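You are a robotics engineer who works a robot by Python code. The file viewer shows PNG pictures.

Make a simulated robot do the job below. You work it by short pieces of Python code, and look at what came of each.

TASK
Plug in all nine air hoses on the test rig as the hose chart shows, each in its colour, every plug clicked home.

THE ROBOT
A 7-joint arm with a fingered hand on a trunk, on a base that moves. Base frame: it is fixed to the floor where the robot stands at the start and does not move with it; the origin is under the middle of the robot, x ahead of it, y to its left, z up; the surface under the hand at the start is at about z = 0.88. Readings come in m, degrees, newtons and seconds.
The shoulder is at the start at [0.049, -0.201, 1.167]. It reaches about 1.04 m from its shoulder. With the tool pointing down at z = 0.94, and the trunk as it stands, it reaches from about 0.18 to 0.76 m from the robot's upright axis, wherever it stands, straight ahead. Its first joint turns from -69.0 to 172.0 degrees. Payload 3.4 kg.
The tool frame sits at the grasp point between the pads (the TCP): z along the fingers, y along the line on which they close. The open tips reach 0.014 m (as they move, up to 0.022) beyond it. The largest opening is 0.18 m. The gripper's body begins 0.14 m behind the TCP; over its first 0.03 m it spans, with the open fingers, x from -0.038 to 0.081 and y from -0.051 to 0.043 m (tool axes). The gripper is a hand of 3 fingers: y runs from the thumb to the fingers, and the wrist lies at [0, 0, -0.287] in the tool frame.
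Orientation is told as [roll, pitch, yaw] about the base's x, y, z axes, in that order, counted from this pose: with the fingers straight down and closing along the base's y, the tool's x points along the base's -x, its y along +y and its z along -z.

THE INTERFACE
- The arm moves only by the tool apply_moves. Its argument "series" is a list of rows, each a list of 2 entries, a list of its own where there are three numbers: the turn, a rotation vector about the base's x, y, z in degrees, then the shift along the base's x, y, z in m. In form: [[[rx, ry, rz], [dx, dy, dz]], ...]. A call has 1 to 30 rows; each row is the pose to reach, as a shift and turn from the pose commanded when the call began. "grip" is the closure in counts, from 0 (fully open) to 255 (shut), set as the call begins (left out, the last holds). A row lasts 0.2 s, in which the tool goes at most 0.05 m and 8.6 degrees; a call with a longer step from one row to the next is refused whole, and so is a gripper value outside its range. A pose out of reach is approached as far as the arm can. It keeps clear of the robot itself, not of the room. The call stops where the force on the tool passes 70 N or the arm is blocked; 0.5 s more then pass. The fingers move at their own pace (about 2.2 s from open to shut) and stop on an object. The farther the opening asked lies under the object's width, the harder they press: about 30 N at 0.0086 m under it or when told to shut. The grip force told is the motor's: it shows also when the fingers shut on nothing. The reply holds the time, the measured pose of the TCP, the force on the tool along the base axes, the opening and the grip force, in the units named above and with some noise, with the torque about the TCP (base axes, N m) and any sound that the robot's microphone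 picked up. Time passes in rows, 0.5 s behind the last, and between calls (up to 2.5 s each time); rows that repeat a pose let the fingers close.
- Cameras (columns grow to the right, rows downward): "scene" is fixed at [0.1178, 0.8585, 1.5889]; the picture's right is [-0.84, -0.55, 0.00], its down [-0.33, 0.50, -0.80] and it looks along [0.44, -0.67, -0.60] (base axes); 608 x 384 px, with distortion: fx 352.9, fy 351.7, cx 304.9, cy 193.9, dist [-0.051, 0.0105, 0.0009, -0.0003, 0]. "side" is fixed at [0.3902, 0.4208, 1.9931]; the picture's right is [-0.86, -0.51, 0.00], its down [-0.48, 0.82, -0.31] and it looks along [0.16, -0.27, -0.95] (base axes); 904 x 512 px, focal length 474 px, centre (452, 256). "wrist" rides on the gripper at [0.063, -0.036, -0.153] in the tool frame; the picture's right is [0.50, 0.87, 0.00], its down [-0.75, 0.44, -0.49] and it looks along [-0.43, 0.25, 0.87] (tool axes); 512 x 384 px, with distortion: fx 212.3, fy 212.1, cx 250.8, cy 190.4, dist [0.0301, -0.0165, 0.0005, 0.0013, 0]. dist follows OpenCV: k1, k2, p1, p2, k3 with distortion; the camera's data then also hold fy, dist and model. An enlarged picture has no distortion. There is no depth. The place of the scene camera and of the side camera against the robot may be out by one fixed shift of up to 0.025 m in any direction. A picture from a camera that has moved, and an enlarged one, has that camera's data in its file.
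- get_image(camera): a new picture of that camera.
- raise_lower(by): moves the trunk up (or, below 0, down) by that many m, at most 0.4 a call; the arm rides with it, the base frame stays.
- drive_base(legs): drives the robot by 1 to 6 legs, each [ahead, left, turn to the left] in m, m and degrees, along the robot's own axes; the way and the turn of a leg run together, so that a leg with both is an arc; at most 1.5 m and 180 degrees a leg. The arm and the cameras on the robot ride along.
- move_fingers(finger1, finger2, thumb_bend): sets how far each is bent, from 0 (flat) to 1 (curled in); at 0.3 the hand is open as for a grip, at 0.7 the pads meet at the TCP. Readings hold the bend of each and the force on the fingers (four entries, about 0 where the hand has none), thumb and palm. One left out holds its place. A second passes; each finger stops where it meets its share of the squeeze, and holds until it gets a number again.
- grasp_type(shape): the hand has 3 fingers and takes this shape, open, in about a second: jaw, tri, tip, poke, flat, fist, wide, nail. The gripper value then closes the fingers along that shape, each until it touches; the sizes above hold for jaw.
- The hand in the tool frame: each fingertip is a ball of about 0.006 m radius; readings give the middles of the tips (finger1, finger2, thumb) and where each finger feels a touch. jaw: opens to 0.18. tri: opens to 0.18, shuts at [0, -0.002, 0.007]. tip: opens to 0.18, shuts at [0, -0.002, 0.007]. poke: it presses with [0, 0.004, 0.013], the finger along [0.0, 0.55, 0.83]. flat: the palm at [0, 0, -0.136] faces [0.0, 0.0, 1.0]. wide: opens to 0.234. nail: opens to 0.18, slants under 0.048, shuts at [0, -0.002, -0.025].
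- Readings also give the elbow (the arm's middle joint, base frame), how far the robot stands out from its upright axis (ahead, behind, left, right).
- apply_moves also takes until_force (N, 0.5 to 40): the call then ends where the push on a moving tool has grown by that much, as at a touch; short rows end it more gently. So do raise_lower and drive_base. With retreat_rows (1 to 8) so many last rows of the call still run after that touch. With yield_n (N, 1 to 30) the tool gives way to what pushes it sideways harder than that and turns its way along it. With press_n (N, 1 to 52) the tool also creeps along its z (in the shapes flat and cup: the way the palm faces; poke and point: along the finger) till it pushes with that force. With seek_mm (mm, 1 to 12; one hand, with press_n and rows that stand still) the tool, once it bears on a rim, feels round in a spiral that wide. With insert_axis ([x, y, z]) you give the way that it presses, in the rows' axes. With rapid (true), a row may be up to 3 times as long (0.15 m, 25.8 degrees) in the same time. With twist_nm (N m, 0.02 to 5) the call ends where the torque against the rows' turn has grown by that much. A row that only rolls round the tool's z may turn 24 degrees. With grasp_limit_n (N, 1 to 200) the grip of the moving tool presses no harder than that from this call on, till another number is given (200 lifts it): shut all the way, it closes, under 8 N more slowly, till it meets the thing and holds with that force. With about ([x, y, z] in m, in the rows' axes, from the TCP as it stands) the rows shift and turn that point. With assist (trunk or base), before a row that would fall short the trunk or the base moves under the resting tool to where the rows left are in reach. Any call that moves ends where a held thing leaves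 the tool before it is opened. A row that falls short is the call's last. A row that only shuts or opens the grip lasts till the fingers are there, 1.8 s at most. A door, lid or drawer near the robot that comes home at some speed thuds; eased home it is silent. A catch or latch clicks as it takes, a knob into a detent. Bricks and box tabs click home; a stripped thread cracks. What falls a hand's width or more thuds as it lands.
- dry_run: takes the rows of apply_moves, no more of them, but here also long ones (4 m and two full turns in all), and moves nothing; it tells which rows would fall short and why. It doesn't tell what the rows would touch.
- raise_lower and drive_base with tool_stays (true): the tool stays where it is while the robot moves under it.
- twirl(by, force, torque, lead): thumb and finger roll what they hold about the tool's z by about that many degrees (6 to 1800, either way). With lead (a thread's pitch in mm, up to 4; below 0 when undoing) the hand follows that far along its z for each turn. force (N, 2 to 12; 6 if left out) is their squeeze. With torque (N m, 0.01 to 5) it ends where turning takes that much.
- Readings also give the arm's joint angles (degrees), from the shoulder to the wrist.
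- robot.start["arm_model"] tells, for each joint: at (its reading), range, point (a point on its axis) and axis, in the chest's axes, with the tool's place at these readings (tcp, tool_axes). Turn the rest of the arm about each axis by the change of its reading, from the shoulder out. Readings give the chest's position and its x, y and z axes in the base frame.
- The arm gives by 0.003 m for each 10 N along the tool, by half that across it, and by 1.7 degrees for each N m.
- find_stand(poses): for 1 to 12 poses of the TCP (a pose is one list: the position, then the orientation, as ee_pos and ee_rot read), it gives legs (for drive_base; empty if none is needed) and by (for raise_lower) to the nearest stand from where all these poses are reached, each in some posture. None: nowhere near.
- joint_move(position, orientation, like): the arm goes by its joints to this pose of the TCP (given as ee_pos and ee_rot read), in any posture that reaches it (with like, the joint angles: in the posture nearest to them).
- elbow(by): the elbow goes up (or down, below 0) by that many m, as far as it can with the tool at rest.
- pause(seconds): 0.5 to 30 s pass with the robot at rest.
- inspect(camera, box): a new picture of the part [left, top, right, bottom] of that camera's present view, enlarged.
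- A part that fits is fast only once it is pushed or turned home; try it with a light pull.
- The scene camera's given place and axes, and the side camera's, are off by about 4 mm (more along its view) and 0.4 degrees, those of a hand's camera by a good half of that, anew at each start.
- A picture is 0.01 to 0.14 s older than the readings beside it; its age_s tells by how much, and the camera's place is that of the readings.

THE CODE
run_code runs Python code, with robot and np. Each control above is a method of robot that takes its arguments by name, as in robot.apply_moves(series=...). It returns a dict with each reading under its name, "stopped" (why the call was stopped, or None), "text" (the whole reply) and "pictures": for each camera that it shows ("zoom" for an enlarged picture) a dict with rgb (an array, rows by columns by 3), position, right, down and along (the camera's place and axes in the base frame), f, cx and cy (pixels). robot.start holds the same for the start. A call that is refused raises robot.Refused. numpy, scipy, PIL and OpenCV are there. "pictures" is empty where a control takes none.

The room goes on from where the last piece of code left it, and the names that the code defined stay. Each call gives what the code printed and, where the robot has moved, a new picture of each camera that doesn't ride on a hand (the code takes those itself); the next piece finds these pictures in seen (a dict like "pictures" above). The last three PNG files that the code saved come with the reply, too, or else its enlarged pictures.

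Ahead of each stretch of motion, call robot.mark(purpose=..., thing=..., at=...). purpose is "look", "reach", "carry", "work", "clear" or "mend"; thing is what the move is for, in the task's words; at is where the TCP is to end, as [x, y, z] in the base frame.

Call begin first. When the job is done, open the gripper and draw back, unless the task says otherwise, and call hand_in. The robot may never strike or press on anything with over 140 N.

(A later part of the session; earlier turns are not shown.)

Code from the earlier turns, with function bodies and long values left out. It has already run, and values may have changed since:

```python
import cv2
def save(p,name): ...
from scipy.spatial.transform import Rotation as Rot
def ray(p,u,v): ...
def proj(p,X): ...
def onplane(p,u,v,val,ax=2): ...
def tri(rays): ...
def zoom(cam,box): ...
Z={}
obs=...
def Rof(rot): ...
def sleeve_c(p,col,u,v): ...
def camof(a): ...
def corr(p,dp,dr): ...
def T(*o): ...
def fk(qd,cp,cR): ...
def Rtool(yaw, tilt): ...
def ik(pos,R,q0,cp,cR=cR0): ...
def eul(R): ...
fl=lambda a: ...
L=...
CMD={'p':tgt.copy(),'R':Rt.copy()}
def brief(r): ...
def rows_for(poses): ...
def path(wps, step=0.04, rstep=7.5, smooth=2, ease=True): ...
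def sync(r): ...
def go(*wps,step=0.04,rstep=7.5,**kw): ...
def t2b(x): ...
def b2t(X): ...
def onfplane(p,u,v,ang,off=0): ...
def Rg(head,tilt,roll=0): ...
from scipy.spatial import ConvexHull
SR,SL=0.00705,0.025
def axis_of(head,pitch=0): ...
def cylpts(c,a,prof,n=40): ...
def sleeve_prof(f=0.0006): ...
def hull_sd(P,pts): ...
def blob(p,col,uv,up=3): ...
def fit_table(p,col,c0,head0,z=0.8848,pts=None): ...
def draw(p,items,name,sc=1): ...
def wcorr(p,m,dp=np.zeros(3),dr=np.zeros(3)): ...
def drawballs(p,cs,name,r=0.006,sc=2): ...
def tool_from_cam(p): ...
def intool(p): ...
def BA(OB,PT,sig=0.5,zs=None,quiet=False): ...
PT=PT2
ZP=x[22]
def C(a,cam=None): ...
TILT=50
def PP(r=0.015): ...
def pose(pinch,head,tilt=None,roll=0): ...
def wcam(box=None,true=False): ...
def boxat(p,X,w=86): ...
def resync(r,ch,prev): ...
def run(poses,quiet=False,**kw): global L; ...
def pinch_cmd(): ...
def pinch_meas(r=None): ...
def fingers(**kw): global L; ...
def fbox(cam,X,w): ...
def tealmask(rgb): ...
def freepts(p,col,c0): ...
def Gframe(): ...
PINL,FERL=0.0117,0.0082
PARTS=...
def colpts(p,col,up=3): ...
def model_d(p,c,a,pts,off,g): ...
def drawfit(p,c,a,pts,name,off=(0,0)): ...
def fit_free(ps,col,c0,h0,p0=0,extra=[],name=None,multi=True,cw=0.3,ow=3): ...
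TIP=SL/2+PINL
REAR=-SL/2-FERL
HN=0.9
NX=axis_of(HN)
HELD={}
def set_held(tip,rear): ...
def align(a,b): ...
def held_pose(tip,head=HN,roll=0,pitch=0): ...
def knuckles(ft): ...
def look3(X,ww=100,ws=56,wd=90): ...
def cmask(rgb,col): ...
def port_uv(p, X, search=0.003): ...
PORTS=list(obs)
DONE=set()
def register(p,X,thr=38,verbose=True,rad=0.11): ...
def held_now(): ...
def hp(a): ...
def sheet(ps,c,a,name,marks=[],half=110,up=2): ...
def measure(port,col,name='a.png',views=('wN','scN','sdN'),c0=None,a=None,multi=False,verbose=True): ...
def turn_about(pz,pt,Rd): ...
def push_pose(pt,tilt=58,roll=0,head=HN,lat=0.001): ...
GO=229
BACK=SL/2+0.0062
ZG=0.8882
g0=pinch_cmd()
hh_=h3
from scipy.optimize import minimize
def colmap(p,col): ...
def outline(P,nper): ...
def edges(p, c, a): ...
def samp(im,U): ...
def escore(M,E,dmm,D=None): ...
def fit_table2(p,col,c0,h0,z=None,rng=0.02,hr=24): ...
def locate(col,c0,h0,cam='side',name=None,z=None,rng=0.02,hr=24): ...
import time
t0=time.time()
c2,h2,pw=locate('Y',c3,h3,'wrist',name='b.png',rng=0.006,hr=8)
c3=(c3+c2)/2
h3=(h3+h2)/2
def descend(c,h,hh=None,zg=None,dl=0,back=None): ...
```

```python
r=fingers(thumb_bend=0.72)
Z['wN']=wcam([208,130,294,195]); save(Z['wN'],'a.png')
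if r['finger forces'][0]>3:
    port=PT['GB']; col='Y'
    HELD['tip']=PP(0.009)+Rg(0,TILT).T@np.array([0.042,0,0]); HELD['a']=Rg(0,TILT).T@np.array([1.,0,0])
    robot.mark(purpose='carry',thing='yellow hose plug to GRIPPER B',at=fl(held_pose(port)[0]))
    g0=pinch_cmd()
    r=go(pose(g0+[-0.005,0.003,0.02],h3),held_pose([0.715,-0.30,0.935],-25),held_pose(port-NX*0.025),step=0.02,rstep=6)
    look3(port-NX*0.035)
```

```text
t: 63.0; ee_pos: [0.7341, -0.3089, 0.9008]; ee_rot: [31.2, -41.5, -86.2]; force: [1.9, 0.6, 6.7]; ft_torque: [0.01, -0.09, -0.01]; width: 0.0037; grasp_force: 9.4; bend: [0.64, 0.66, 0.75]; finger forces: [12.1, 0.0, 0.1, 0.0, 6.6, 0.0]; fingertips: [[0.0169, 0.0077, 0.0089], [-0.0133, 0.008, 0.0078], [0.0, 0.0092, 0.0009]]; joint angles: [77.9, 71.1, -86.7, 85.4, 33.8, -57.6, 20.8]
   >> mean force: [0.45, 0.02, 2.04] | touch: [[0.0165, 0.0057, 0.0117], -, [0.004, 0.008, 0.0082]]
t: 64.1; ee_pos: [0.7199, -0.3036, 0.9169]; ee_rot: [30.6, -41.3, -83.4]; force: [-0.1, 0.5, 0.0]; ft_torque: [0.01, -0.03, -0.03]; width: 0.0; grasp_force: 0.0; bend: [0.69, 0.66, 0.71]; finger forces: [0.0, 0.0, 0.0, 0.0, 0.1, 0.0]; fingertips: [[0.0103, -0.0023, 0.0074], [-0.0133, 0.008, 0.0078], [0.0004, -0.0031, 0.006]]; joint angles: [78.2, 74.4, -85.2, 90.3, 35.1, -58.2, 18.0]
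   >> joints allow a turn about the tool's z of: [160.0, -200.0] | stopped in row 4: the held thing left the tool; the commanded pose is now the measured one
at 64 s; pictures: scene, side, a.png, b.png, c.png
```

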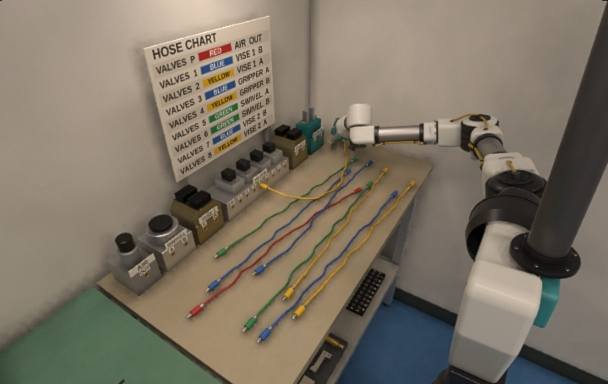

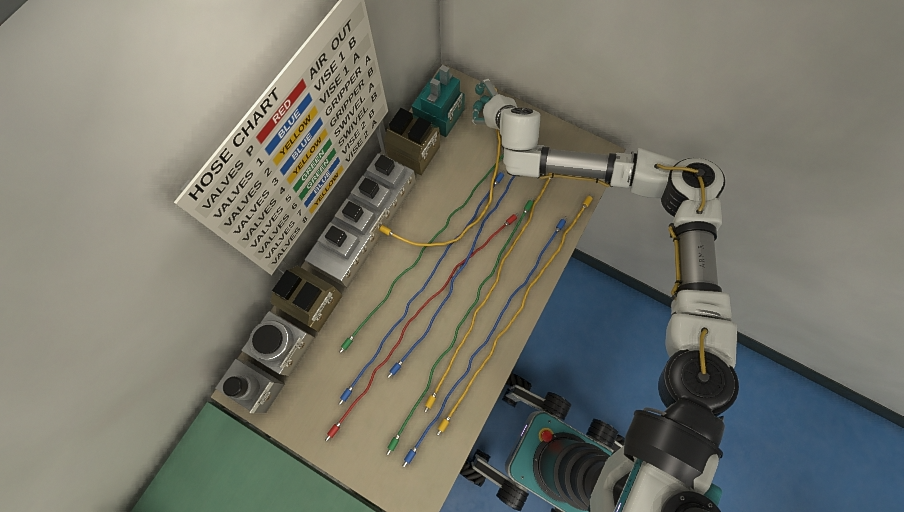

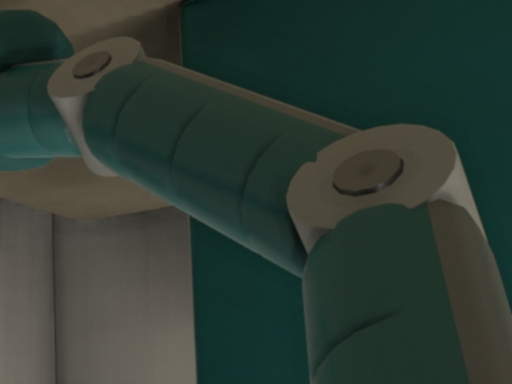

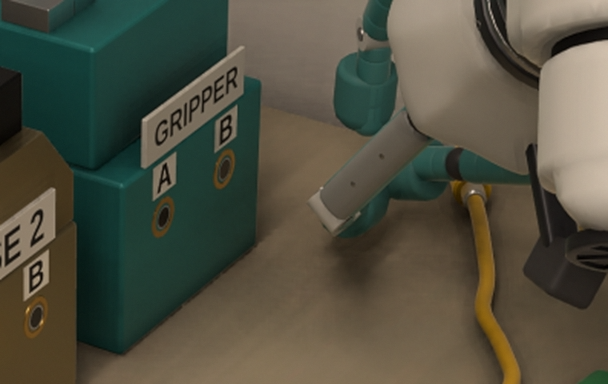

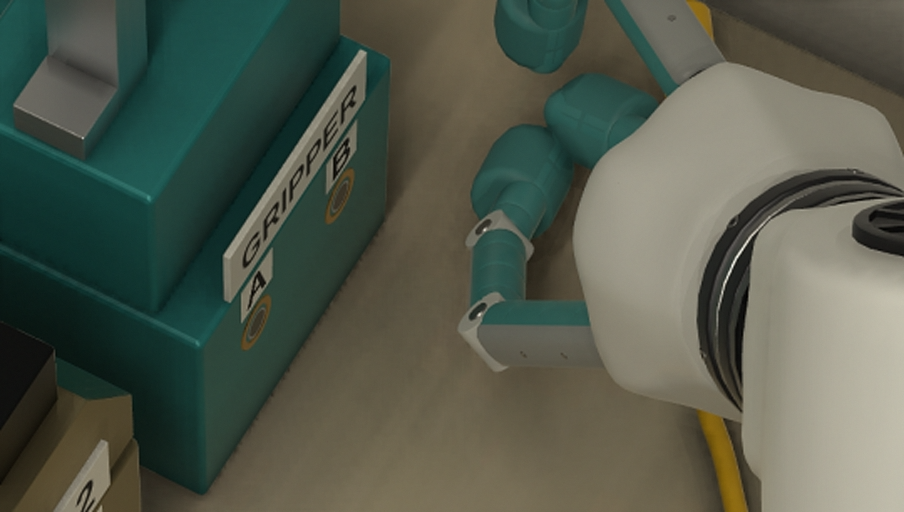

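```python
robot.mark(purpose='mend',thing='yellow hose plug',at=[0.69,-0.32,0.93])
cg=onplane(C('scN'),470,188,ZP); print(cg, onplane(C('sdN'),690,12,ZP))
hh_=-50
r=go(pose(cg-axis_of(hh_)*0.022+[0,0,0.032],hh_),step=0.012,grip=GO)
c3,h3,_=locate('Y',cg+axis_of(hh_)*0.01,hh_,'side',name='a.png')
c2,h2,pw=locate('Y',c3,h3,'wrist',name='b.png',rng=0.008,hr=8)
```

```text
[ 0.7036 -0.3441  0.8878] [ 0.7151 -0.3664  0.8878]
t: 65.8; ee_pos: [0.689, -0.3274, 0.9298]; ee_rot: [31.0, -41.4, -92.0]; force: [0.0, 0.0, 0.3]; ft_torque: [0.01, -0.03, 0.01]; width: 0.0184; grasp_force: 0.1; bend: [0.66, 0.66, 0.66]; finger forces: [0.0, 0.0, 0.0, 0.0, 0.0, 0.0]; fingertips: [[0.0131, 0.0086, 0.0068], [-0.0137, 0.0079, 0.0069], [0.0, -0.0148, 0.0067]]; joint angles: [78.2, 75.8, -84.0, 92.1, 34.3, -65.5, 23.3]
   >> joints allow a turn about the tool's z of: [150.0, -200.0]
side centre [ 0.709  -0.3536  0.8878] d [-1.  -1.9] head -53.5 score 36.0
wrist centre [ 0.7083 -0.3541  0.8878] d [-0.7 -0.5] head -55.2 score 49.6
at 66 s; pictures: scene, side, a.png, b.png
```

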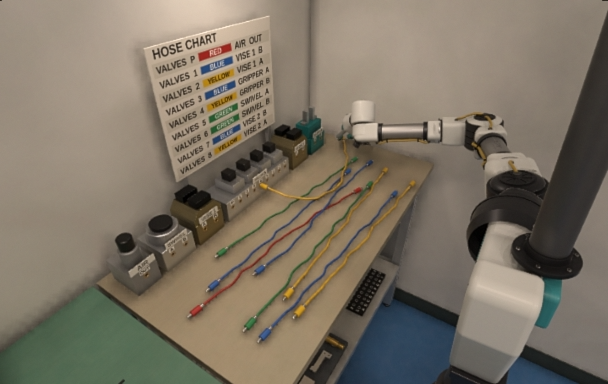

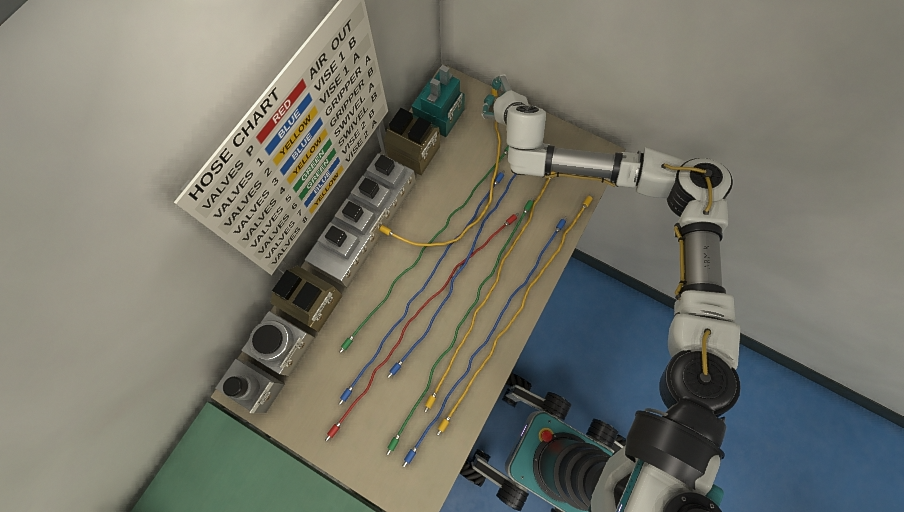

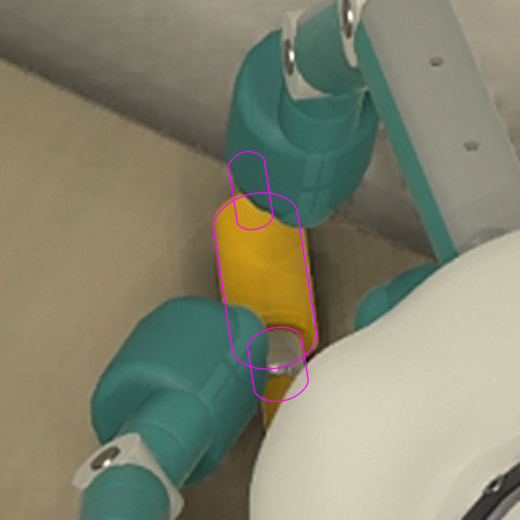

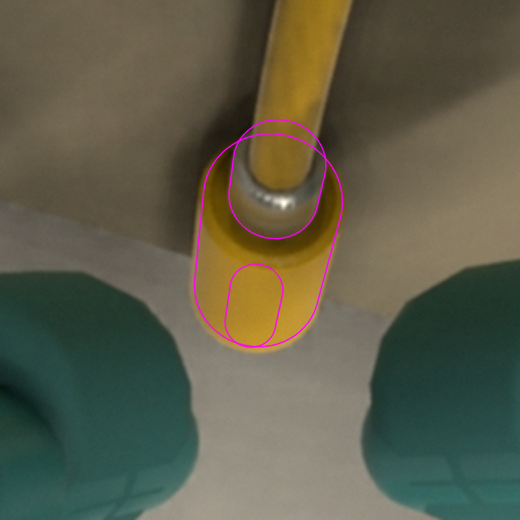

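```python
c3=(c3+c2)/2; h3=(h3+h2)/2
robot.mark(purpose='reach',thing='yellow hose plug',at=fl(pose(c3-axis_of(h3)*BACK,h3)[0]))
BACK=SL/2+0.0055; ZG=0.8876
r=descend(c3,h3)
Z['wN']=wcam([208,130,294,195]); save(Z['wN'],'a.png')
r=fingers(finger1=0.688,thumb_bend=0.695)
Z['wN']=wcam([208,130,294,195]); save(Z['wN'],'b.png')
```

```text
t: 68.1; ee_pos: [0.6978, -0.3402, 0.8996]; ee_rot: [31.2, -41.7, -96.5]; force: [0.7, 0.2, -0.7]; ft_torque: [-0.03, 0.0, 0.01]; width: 0.0184; grasp_force: 0.0; bend: [0.66, 0.66, 0.66]; finger forces: [0.1, 0.0, 0.1, 0.0, 0.2, 0.0]; fingertips: [[0.0131, 0.0086, 0.0068], [-0.0137, 0.0079, 0.0069], [0.0, -0.0148, 0.0067]]; joint angles: [75.6, 71.8, -84.4, 85.8, 32.1, -65.2, 27.6]
   >> joints allow a turn about the tool's z of: [150.0, -210.0]
pinch err [-0.  -1.4  1.8]
t: 69.2; ee_pos: [0.6979, -0.3402, 0.8995]; ee_rot: [31.2, -41.7, -96.5]; force: [0.8, 1.1, -0.1]; ft_torque: [0.01, 0.03, 0.0]; width: 0.0025; grasp_force: 3.7; bend: [0.68, 0.66, 0.69]; finger forces: [3.4, 0.0, 0.0, 0.0, 3.4, 0.1]; fingertips: [[0.0089, 0.0067, 0.008], [-0.0137, 0.0079, 0.0069], [-0.0011, -0.0097, 0.0079]]; joint angles: [75.6, 71.8, -84.4, 85.8, 32.1, -65.2, 27.5]
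   >> mean force: [-0.06, 0.05, -0.01] | touch: [[0.007, 0.0014, 0.008], -, [0.0037, -0.0064, 0.0088]]
at 69 s; pictures: scene, side, a.png, b.png
```

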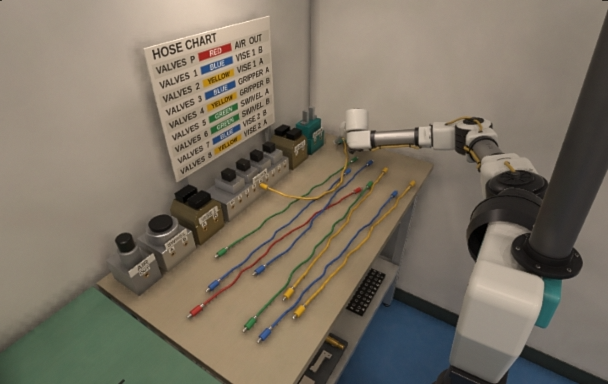

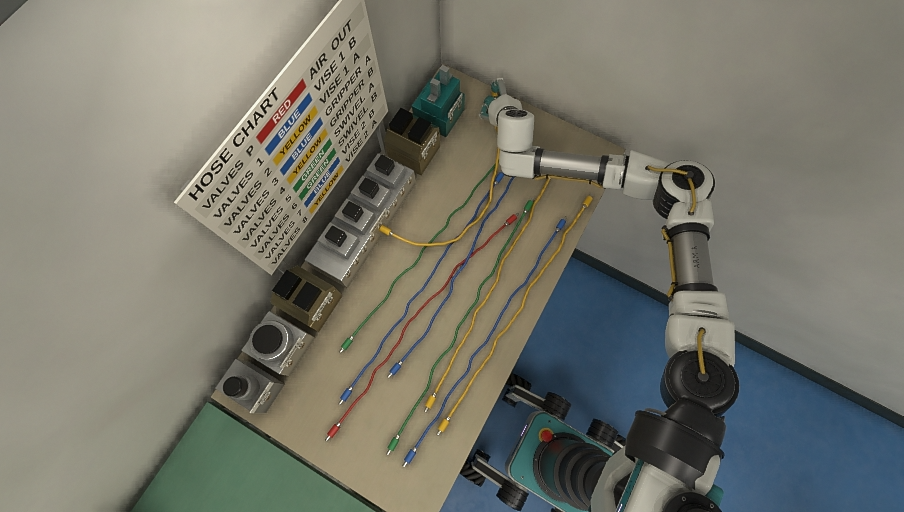

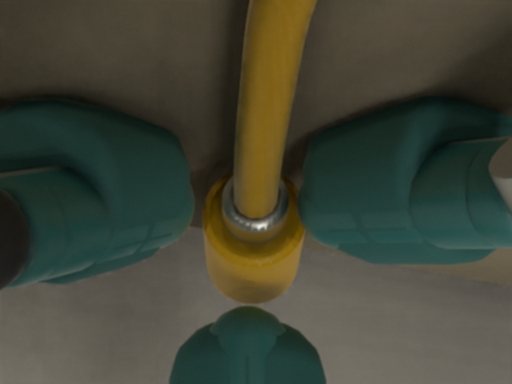

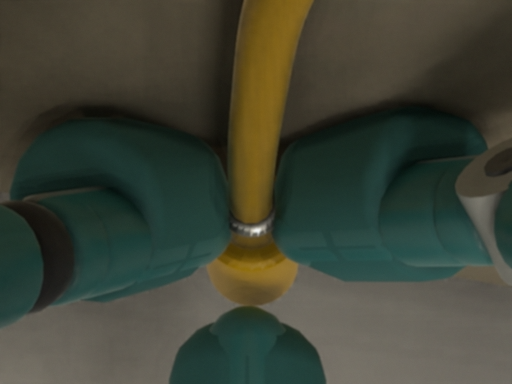

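```python
def nominal_held():
    G=Rg(0,TILT).T; HELD['a']=G@axis_of(0,-3); HELD['tip']=PP(0.010)+HELD['a']*0.042
nominal_held()
robot.mark(purpose='carry',thing='yellow hose plug to GRIPPER B',at=fl(held_pose(port)[0]))
g0=pinch_cmd()
r=go(pose(g0+[-0.003,0.004,0.02],h3),held_pose([0.715,-0.31,0.935],-25),held_pose(port-NX*0.02),step=0.02,rstep=6)
look3(port-NX*0.035)
```

```text
t: 73.0; ee_pos: [0.6908, -0.246, 0.934]; ee_rot: [34.1, -43.8, -43.5]; force: [0.0, -0.1, -0.1]; ft_torque: [0.0, -0.03, 0.01]; width: 0.0023; grasp_force: 3.2; bend: [0.68, 0.66, 0.69]; finger forces: [3.2, 0.0, 0.0, 0.0, 3.4, 0.0]; fingertips: [[0.0087, 0.0065, 0.0067], [-0.0137, 0.0079, 0.0069], [-0.0005, -0.0094, 0.0069]]; joint angles: [74.5, 89.3, -80.2, 98.1, 72.5, -26.9, -40.9]
   >> touch: [[0.007, 0.002, 0.0084], -, [0.0034, -0.0061, 0.0092]] | joints allow a turn about the tool's z of: [210.0, -130.0]
at 73 s; pictures: scene, side, a.png, b.png, c.png
```

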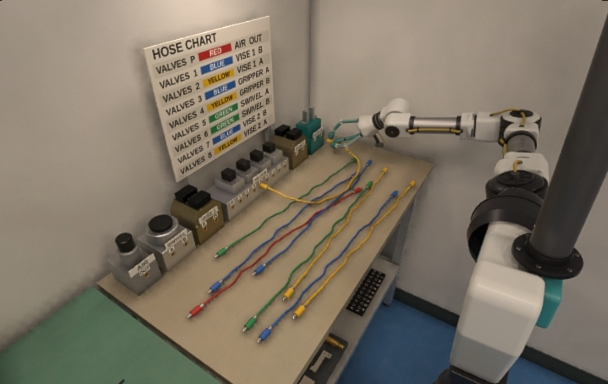

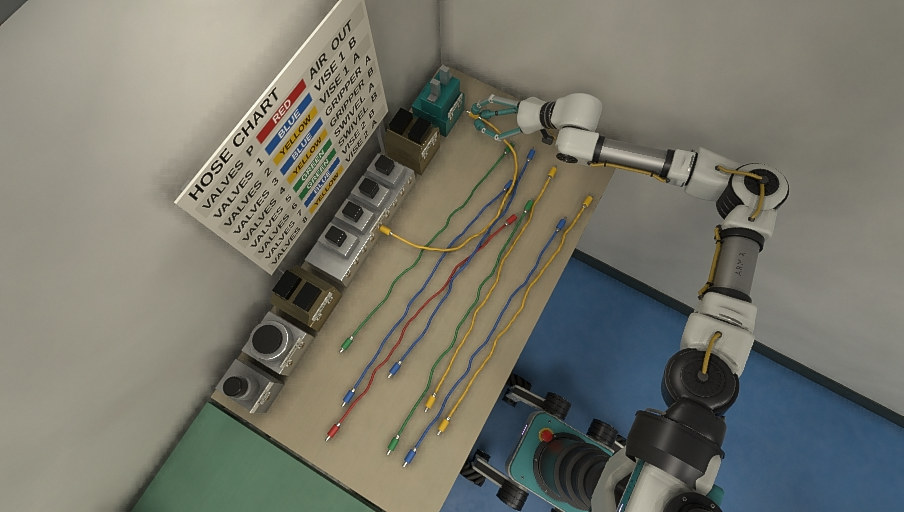

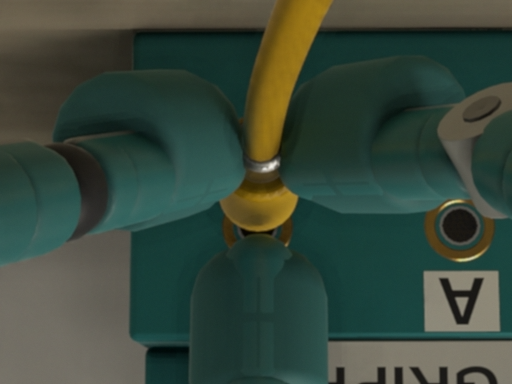

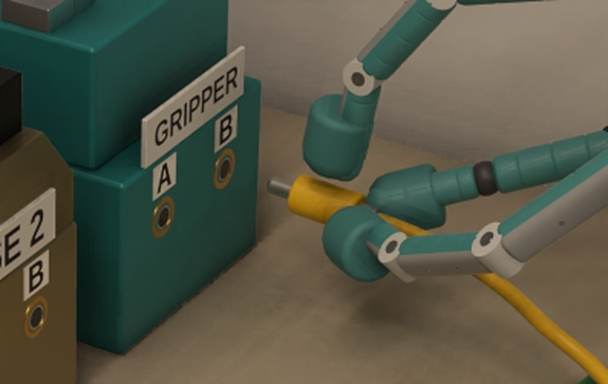

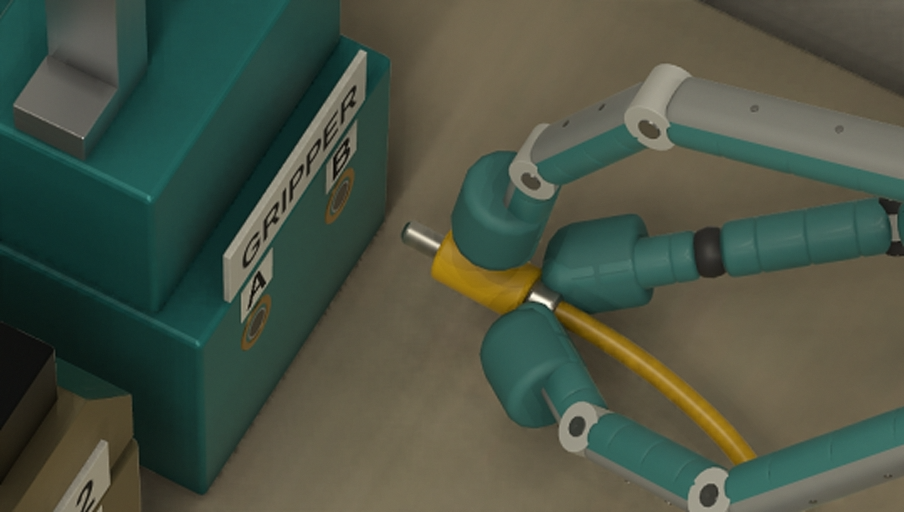

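```python
RES={'scene':{},'side':{}}
for k,o in obs.items():
    for a,u,v in o:
        p=C(a); uv,s=port_uv(p,PT[k],search=0.002); RES[camof(a)][k]=(uv-proj(p,PT[k]))/p['f']
for cam in RES: print(cam,{k:tuple(np.round(v*1200,1)) for k,v in RES[cam].items()}.__repr__().replace('np.float64',''))
def regfixed(p,cam,k):
    q=dict(p); d=RES[cam][k]*p['f']; q['cx']=p['cx']+d[0]; q['cy']=p['cy']+d[1]; return q
def regwrist(p,k):
    ds=[];txt=[]
    for j in PORTS:
        if j in DONE or np.linalg.norm(PT[j]-PT[k])>0.05: continue
        uv,s=port_uv(p,PT[j])
        if uv is None: continue
        d=uv-proj(p,PT[j]); sc=p['f']/np.linalg.norm(PT[j]-p['position'])/1000
        txt.append('%s %.1f %.1f (%d)'%(j,d[0]/sc,d[1]/sc,s))
        if s>42: ds.append(d)
    q=dict(p)
    if ds: d=np.mean(ds,0); q['cx']+=d[0]; q['cy']+=d[1]
    print('  wrist reg',' | '.join(txt)); return q,bool(ds)
def fit_hand(Q,col,c0,a0,sig):
    Ms=[colmap(p,col) for p in Q]; h0,p0_=hp(a0); n=len(Q)
    def cost(x,dmm,free):
        c=c0+x[:3]/1000; a=axis_of(h0+x[3]*3,p0_+x[4]*3); tot=0
        for i,p in enumerate(Q):
            E=edges(p,c,a)
            if free:
                gr=np.linspace(-2,2,9)*sig[i]; G=np.array(np.meshgrid(gr,gr)).reshape(2,-1).T
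                s=escore(Ms[i],E,dmm,G*E[3])-0.8*(G**2).sum(1)/sig[i]**2; tot+=np.log(np.exp((s-s.max())*2).sum())/2+s.max()
            else: tot+=escore(Ms[i],E,dmm)[0]
        return -tot+0.02*(x**2).sum()
    x=np.zeros(5)
    for dmm,free,st in ((3.0,False,2.0),(1.6,False,1.0),(0.8,True,0.5)):
        s=minimize(cost,x,args=(dmm,free),method='Nelder-Mead',options=dict(initial_simplex=np.vstack([x,x+np.eye(5)*st]),xatol=0.04,fatol=0.01,maxfev=350)); x=s.x
    c=c0+x[:3]/1000; a=axis_of(h0+x[3]*3,p0_+x[4]*3)
    return c,a,[round(float(escore(M,edges(p,c,a),0.8)[0]),1) for M,p in zip(Ms,Q)]
RN=Rot.from_euler('z',HN,degrees=True).as_matrix()
def measure(k,col,name='a.png',c0=None,a=None,use=(0,1,2)):
    qw,ok=regwrist(C('wN'),k); Q=[qw,regfixed(C('scN'),'scene',k),regfixed(C('sdN'),'side',k)]; sig=[0.4 if ok else 1.2,0.25,0.25]
    if c0 is None: tip,a=held_now(); c0=tip-a*TIP
    c,a,sc=fit_hand([Q[i] for i in use],col,c0,a,[sig[i] for i in use]); sheet(Q,c,a,name,[PT[k]])
    print('tip from port (in,left,up)',np.round((c+a*TIP-PT[k])@RN*1000,1),'rear',np.round((c+a*REAR-PT[k])@RN*1000,1),'head %.1f pitch %.1f'%hp(a),'scores',sc)
    return c,a,Q
t0=time.time(); c1,a1,Q=measure('GB','Y'); print(time.time()-t0)
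tp,e=tri([ray(Q[1],270,185),ray(Q[2],406,232)]); print((tp-port)@RN*1000,e)
```

```text
scene {'AIR': ((-0.2), (0.1)), 'SWA': ((-0.0), (0.2)), 'SWB': ((-0.5), (0.3)), 'V1A': ((0.0), (0.1)), 'V1B': ((-0.3), (0.4)), 'P': ((0.1), (0.1)), '1': ((0.0), (0.4)), '2': ((0.0), (0.6)), '3': ((-0.0), (0.5)), '4': ((-0.1), (0.5)), '5': ((0.1), (0.5)), '6': ((0.2), (0.5)), '7': ((0.1), (0.5)), '8': ((-0.0), (0.5)), 'V2A': ((-0.3), (0.2)), 'V2B': ((-0.3), (0.3)), 'GA': ((-0.1), (0.0)), 'GB': ((-0.1), (0.1))}
side {'AIR': ((0.1), (0.5)), 'SWA': ((0.2), (0.4)), 'SWB': ((-0.1), (0.6)), 'V1A': ((0.2), (0.1)), 'V1B': ((-0.0), (0.4)), 'P': ((0.3), (0.2)), '1': ((0.3), (0.7)), '2': ((0.3), (1.1)), '3': ((0.2), (0.9)), '4': ((0.1), (0.8)), '5': ((0.3), (0.8)), '6': ((0.4), (0.9)), '7': ((0.3), (0.8)), '8': ((0.0), (0.9)), 'V2A': ((-0.2), (0.1)), 'V2B': ((-0.1), (0.4)), 'GA': ((-0.1), (-0.0)), 'GB': ((0.0), (0.1))}
  wrist reg GA -0.9 0.8 (74) | GB -0.6 1.0 (16)
tip from port (in,left,up) [-19.8   1.6   0.4] rear [-64.7   1.8  -1.9] head 0.6 pitch 3.0 scores [13.0, 43.5, 34.9]
4.219740629196167
[-20.0105   0.6729  -0.894 ] [0.00023822662389821732, 0.0002382266238981009]
at 73 s; pictures: a.png
```

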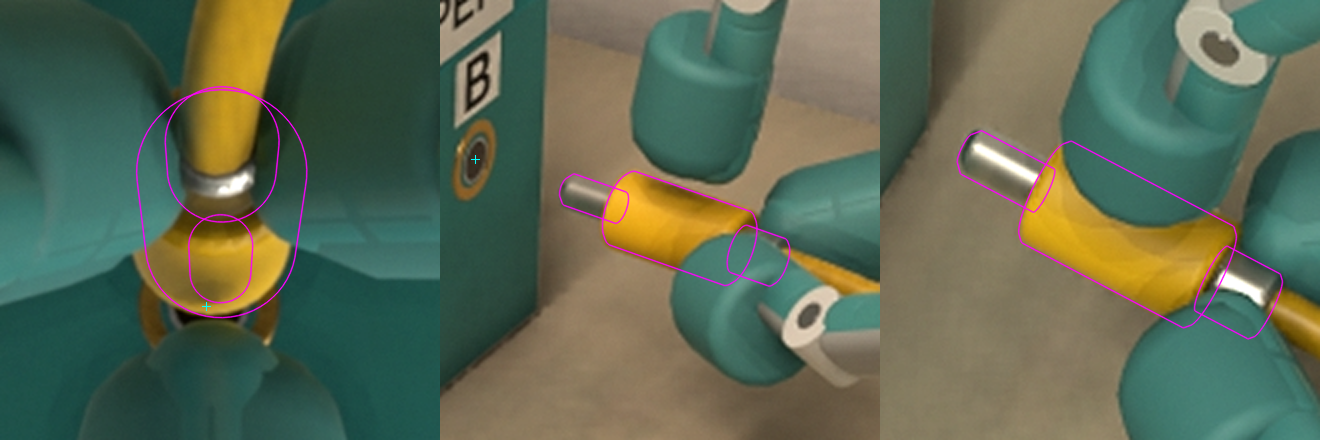

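```python
def fit_hand(Q,col,c0,a0,sig,wt):
    Ms=[colmap(p,col) for p in Q]; h0,p0_=hp(a0); n=len(Q)
    def cost(x,dmm,free):
        c=c0+x[:3]/1000; a=axis_of(h0+x[3]*3,p0_+x[4]*3); tot=0
        for i,p in enumerate(Q):
            E=edges(p,c,a)
            if free:
                gr=np.linspace(-2,2,13)*sig[i]; G=np.array(np.meshgrid(gr,gr)).reshape(2,-1).T
                s=wt[i]*escore(Ms[i],E,dmm,G*E[3])-1.0*(G**2).sum(1)/sig[i]**2; tot+=np.log(np.exp((s-s.max())*2).sum())/2+s.max()
            else: tot+=wt[i]*escore(Ms[i],E,dmm)[0]
        return -tot+0.02*(x**2).sum()
    x=np.zeros(5)
    for dmm,free,st in ((3.0,False,2.0),(1.6,False,1.0),(0.8,True,0.6),(0.8,True,0.4)):
        s=minimize(cost,x,args=(dmm,free),method='Nelder-Mead',options=dict(initial_simplex=np.vstack([x,x+np.eye(5)*st]),xatol=0.04,fatol=0.01,maxfev=300)); x=s.x
    c=c0+x[:3]/1000; a=axis_of(h0+x[3]*3,p0_+x[4]*3)
    return c,a,[round(float(escore(M,edges(p,c,a),0.8)[0]),1) for M,p in zip(Ms,Q)]
def measure(k,col,name='a.png',c0=None,a=None,use=(0,1,2)):
    qw,ok=regwrist(C('wN'),k); Q=[qw,regfixed(C('scN'),'scene',k),regfixed(C('sdN'),'side',k)]; sig=[0.3 if ok else 1.0,0.35,0.35]; wt=[2.5,1,1]
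    if c0 is None: tip,a=held_now(); c0=tip-a*TIP
    c,a,sc=fit_hand([Q[i] for i in use],col,c0,a,[sig[i] for i in use],[wt[i] for i in use]); sheet(Q,c,a,name,[PT[k]])
    print('tip from port (in,left,up)',np.round((c+a*TIP-PT[k])@RN*1000,1),'rear',np.round((c+a*REAR-PT[k])@RN*1000,1),'head %.1f pitch %.1f'%hp(a),'scores',sc)
    return c,a,Q
c1,a1,Q=measure('GB','Y')
set_held(c1+a1*TIP,c1+a1*REAR)
robot.mark(purpose='work',thing='yellow hose plug into GRIPPER B',at=fl(held_pose(port+NX*PINL)[0]))
r=run([held_pose(port+NX*d) for d in (-0.014,-0.008,-0.003,0.001,0.005)],until_force=6)
Z['scN']=zoom('scene',fbox('scene',port-NX*0.02,50)); save(Z['scN'],'b.png')
Z['sdN']=zoom('side',fbox('side',port-NX*0.02,80)); save(Z['sdN'],'c.png')
```

```text
wrist reg GA -0.9 0.8 (74) | GB -0.6 1.0 (16)
tip from port (in,left,up) [-19.9   1.5   0.7] rear [-64.7   2.   -1.9] head 0.3 pitch 3.3 scores [13.8, 41.6, 35.2]
len 44.9 head 0.3 pitch 3.3 | in hand: tip [43.7  1.5  0.4] skew -0.6 nose 0.3
t: 74.6; ee_pos: [0.7134, -0.2469, 0.9357]; ee_rot: [30.8, -41.3, -40.8]; force: [-1.9, -0.3, 0.2]; ft_torque: [0.01, 0.03, -0.02]; width: 0.0024; grasp_force: 3.9; bend: [0.68, 0.66, 0.69]; finger forces: [3.6, 0.0, 0.1, 0.0, 3.6, 0.0]; fingertips: [[0.0089, 0.0051, 0.0075], [-0.0137, 0.0079, 0.0069], [-0.0005, -0.0094, 0.0069]]; joint angles: [76.8, 84.3, -77.6, 92.3, 78.3, -34.7, -47.7]
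   >> touch: [[0.0079, 0.0007, 0.0072], -, [0.0017, -0.0058, 0.009]] | joints allow a turn about the tool's z of: [220.0, -120.0]
at 75 s; pictures: scene, side, a.png, b.png, c.png
```

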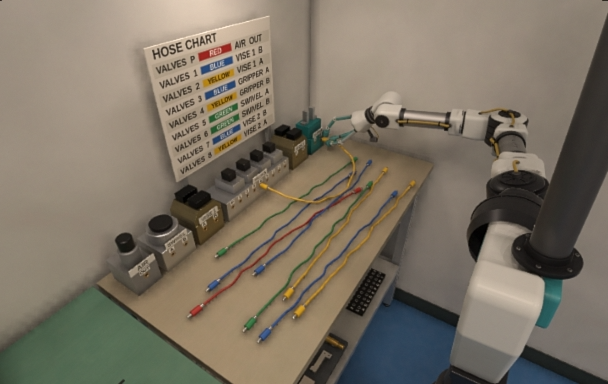

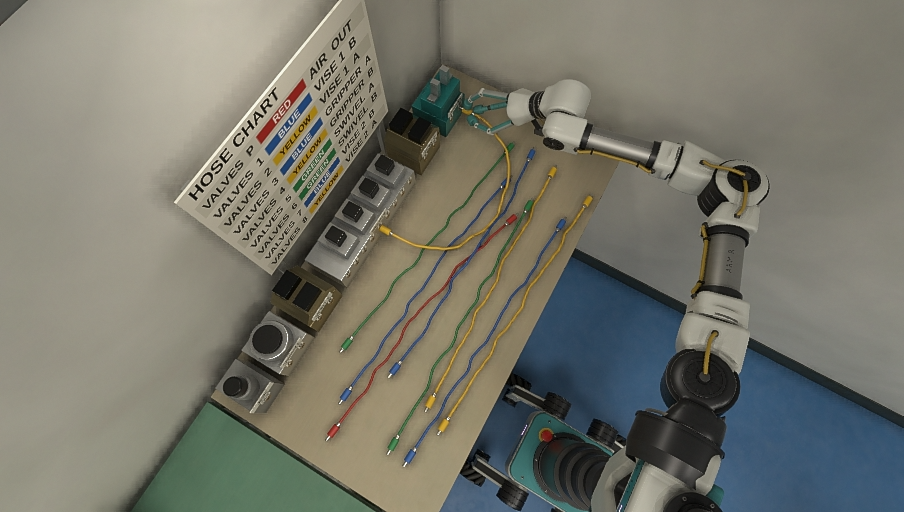

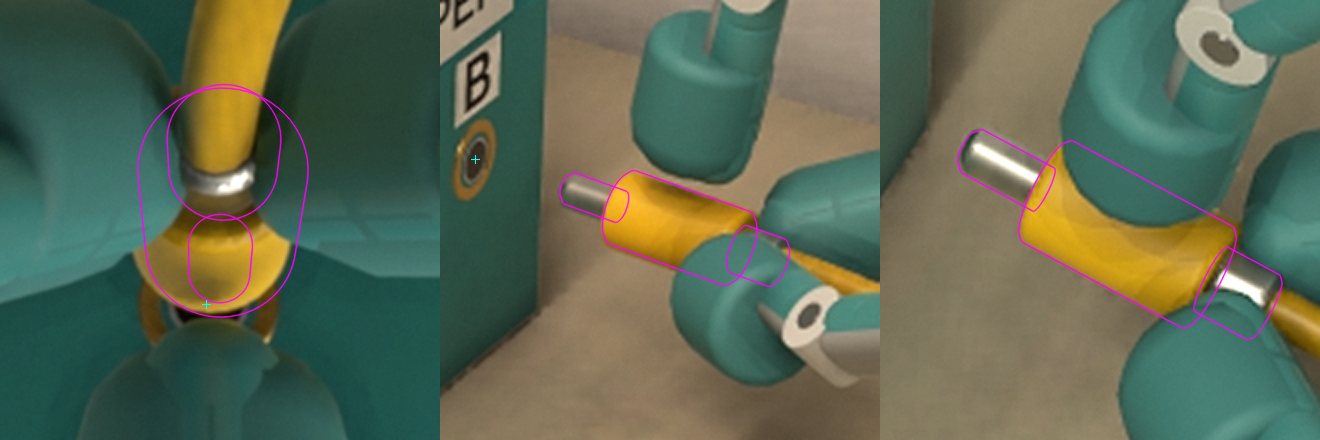

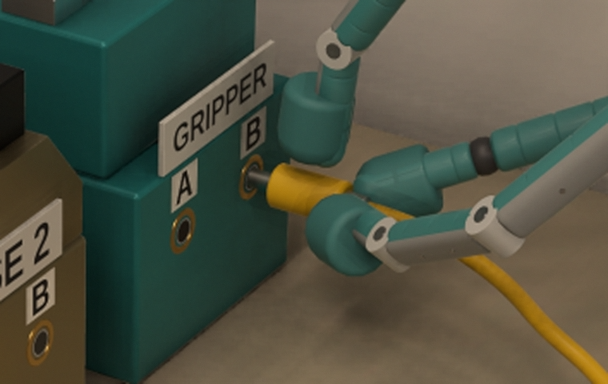

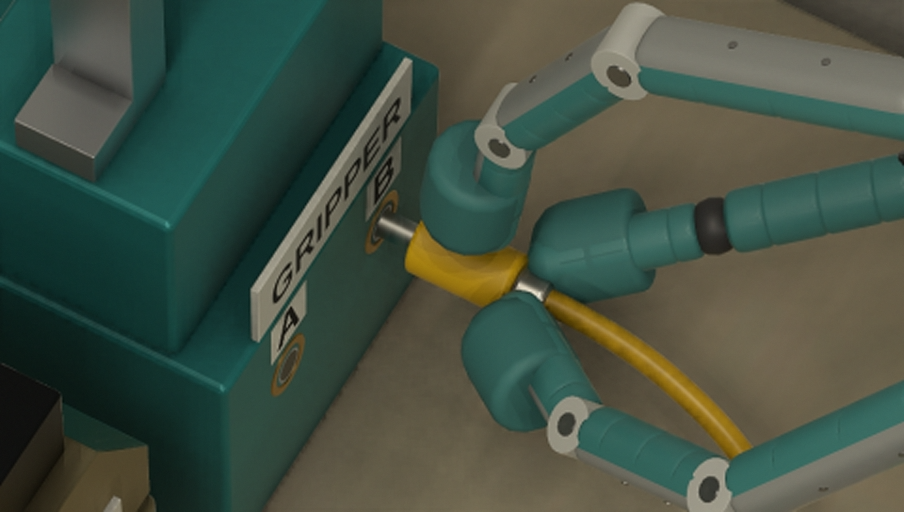

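```python
r=run([held_pose(port+NX*d) for d in (0.009,0.013,0.017)],until_force=14)
print(np.array(L['ee_pos'])-CMD['p'])
look3(port-NX*0.02,ws=50,wd=80)
```

```text
t: 75.8; ee_pos: [0.7246, -0.2488, 0.9367]; ee_rot: [30.6, -41.1, -40.7]; force: [-9.0, -0.3, -0.1]; ft_torque: [-0.03, 0.12, 0.1]; width: 0.0052; grasp_force: 5.3; bend: [0.66, 0.66, 0.7]; finger forces: [7.1, 0.1, 0.0, 0.1, 2.7, 0.1]; fingertips: [[0.0137, 0.0074, 0.0078], [-0.0137, 0.0079, 0.0069], [0.0001, -0.0066, 0.0068]]; joint angles: [82.4, 82.7, -83.0, 90.2, 79.3, -35.0, -48.5]
   >> touch: [[0.0105, 0.006, 0.0089], -, [0.0034, -0.0052, 0.0093]] | joints allow a turn about the tool's z of: [220.0, -120.0]
[-0.0035 -0.0023  0.0015]
at 76 s; pictures: scene, side, a.png, b.png, c.png
```

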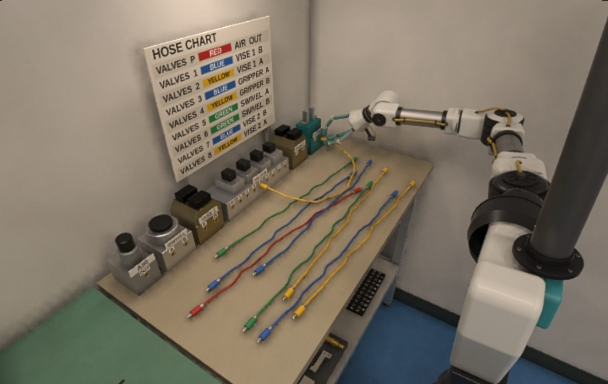

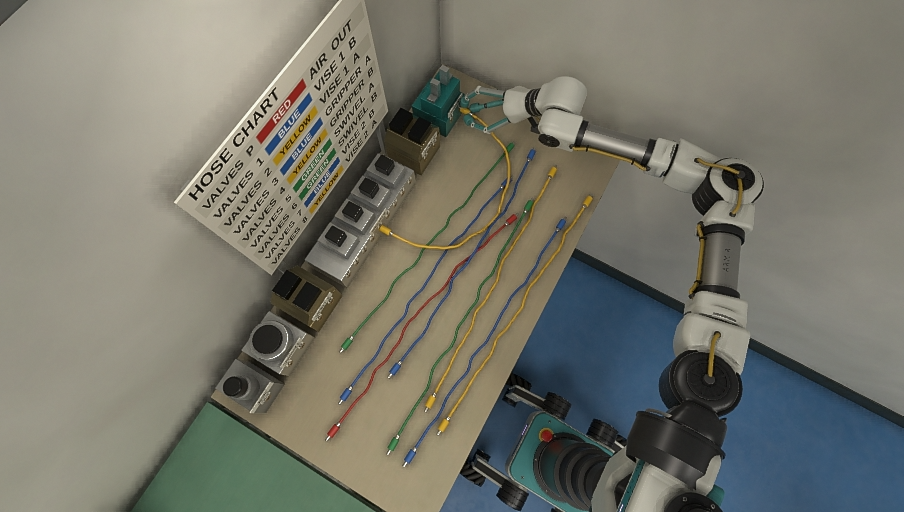

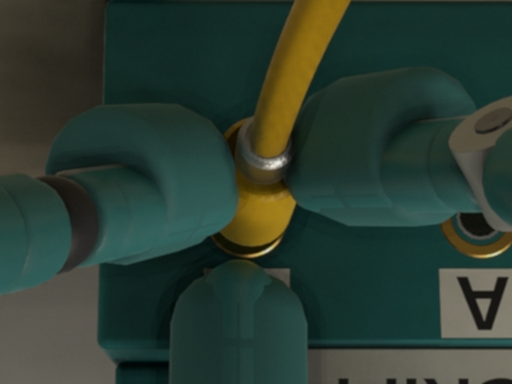

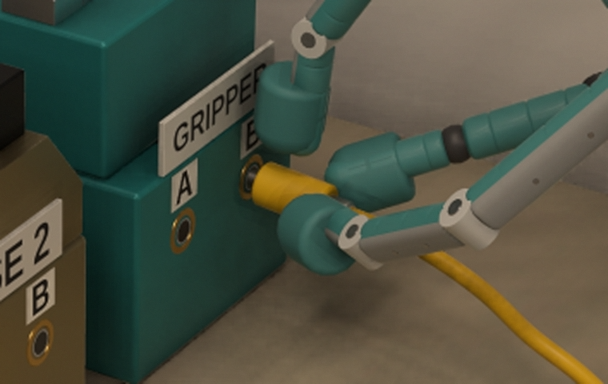

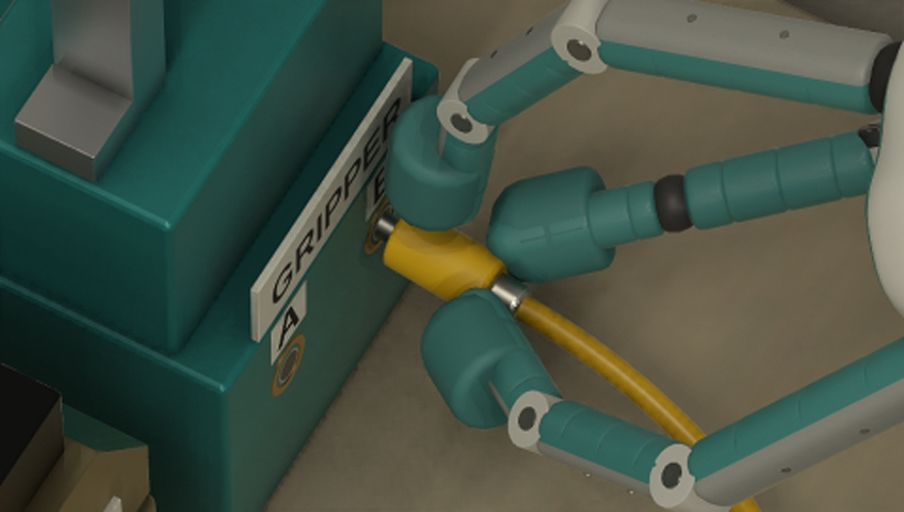

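```python
r=run([held_pose(port+NX*d) for d in (0.011,0.007,0.005)])
print(np.array(L['ee_pos'])-CMD['p'])
look3(port-NX*0.02,ws=50,wd=80)
```

```text
t: 77.3; ee_pos: [0.7161, -0.2451, 0.937]; ee_rot: [30.8, -41.2, -40.7]; force: [-0.4, 0.3, -0.3]; ft_torque: [0.02, 0.02, 0.01]; width: 0.0035; grasp_force: 0.2; bend: [0.67, 0.66, 0.69]; finger forces: [0.1, 0.0, 0.1, 0.0, 0.2, 0.0]; fingertips: [[0.0115, 0.0055, 0.0071], [-0.0137, 0.0079, 0.0069], [-0.0003, -0.0089, 0.0084]]; joint angles: [81.8, 84.3, -82.9, 92.3, 78.5, -34.3, -47.3]
   >> joints allow a turn about the tool's z of: [220.0, -120.0] | stopped in row 3: the held thing left the tool; the commanded pose is now the measured one
[0. 0. 0.]
at 77 s; pictures: scene, side, a.png, b.png, c.png
```

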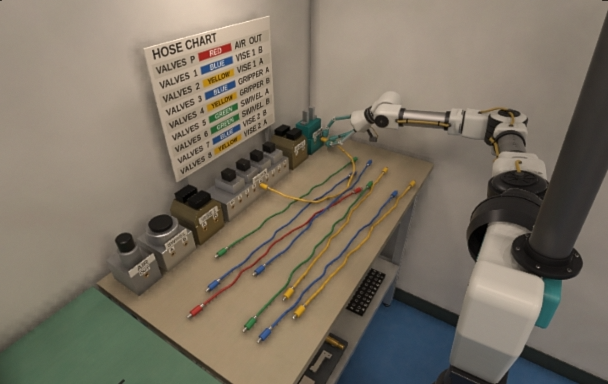

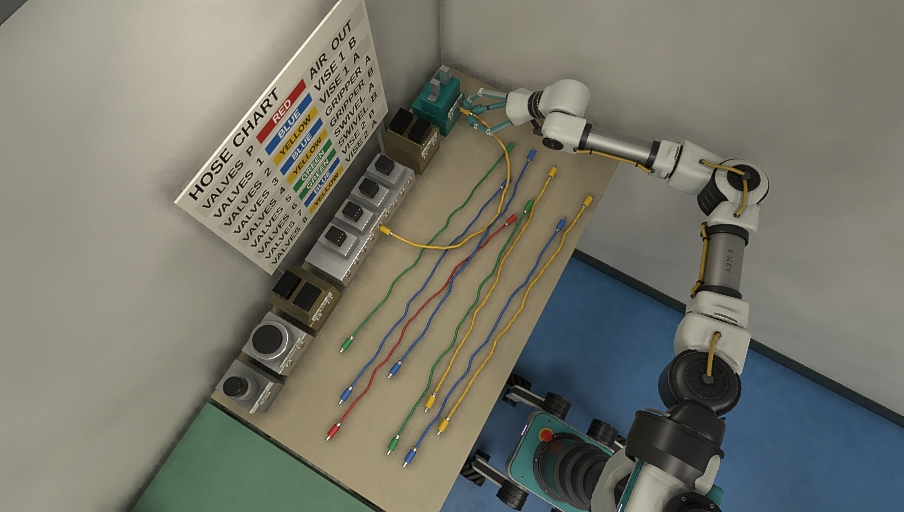

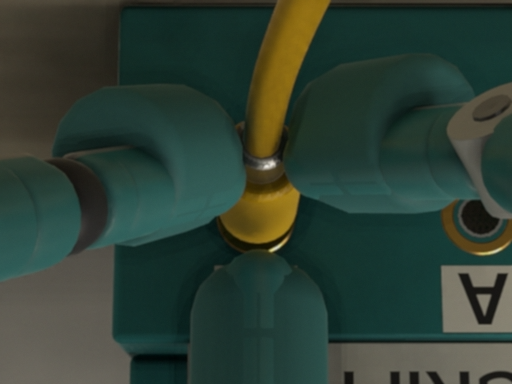

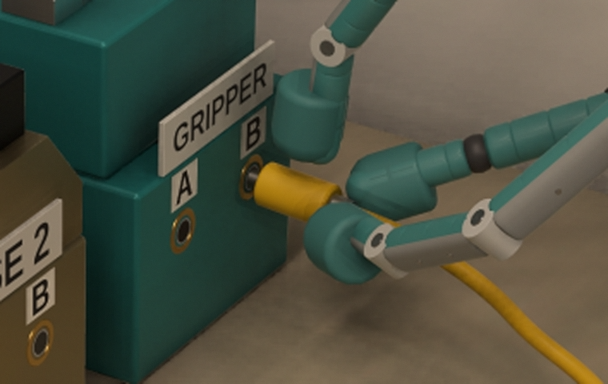

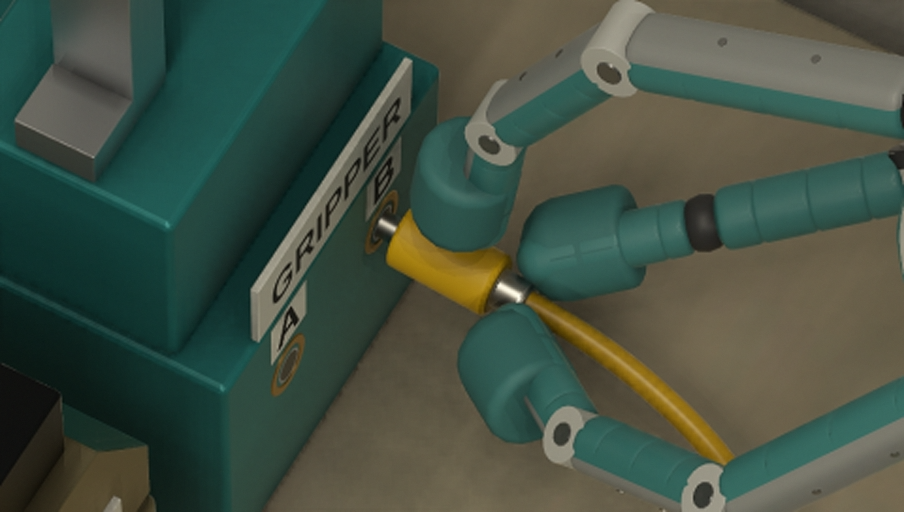

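```python
c1,a1,Q=measure('GB','Y',c0=port+NX*(0.0065-TIP),a=axis_of(1,2))
pt=c1-a1*(SL/2+0.0065)
print('move',np.round((push_pose(pt)[0]-CMD['p'])*1000,1))
r=go(push_pose(pt),step=0.006,rstep=5)
Z['wN']=wcam([208,130,294,195]); save(Z['wN'],'a.png')
r=fingers(finger1=0.73,thumb_bend=0.73)
Z['wN']=wcam([208,130,294,195]); save(Z['wN'],'b.png')
Z['sdN']=zoom('side',fbox('side',port-NX*0.02,80)); save(Z['sdN'],'c.png')
```

```text
wrist reg GA -0.8 -0.9 (57) | GB 1.6 2.1 (12)
tip from port (in,left,up) [6.4 0.7 1.8] rear [-38.2   1.5  -2.7] head -0.1 pitch 5.9 scores [17.2, 38.4, 39.7]
move [-0.4  0.9 -6.1]
t: 78.6; ee_pos: [0.7136, -0.2444, 0.9329]; ee_rot: [38.7, -47.3, -46.6]; force: [-0.7, -0.3, 2.1]; ft_torque: [-0.01, -0.04, -0.01]; width: 0.0022; grasp_force: 2.2; bend: [0.68, 0.66, 0.69]; finger forces: [2.2, 0.0, 0.0, 0.0, 2.5, 0.0]; fingertips: [[0.0085, 0.0046, 0.0082], [-0.0137, 0.0079, 0.0069], [-0.0003, -0.0089, 0.0084]]; joint angles: [76.3, 87.2, -85.4, 95.3, 66.1, -19.0, -35.7]
   >> touch: [[0.0078, 0.0009, 0.0084], -, [0.0034, -0.0058, 0.0086]] | joints allow a turn about the tool's z of: [210.0, -130.0]
t: 79.5; ee_pos: [0.7139, -0.2483, 0.9297]; ee_rot: [38.4, -47.3, -46.5]; force: [0.0, -4.5, -0.4]; ft_torque: [-0.03, 0.02, 0.02]; width: 0.0; grasp_force: 14.4; bend: [0.68, 0.66, 0.74]; finger forces: [12.1, 0.0, 0.0, 0.0, 15.8, 0.1]; fingertips: [[0.0051, 0.0109, 0.0061], [-0.0137, 0.0079, 0.0069], [-0.0001, -0.0003, 0.0037]]; joint angles: [76.3, 87.2, -85.5, 95.2, 66.1, -19.1, -35.8]
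   >> mean force: [-0.4, -2.65, 0.95] | touch: [[0.0064, 0.0077, 0.0102], -, [0.0044, -0.0004, 0.0099]]
at 80 s; pictures: scene, side, a.png, b.png, c.png
```

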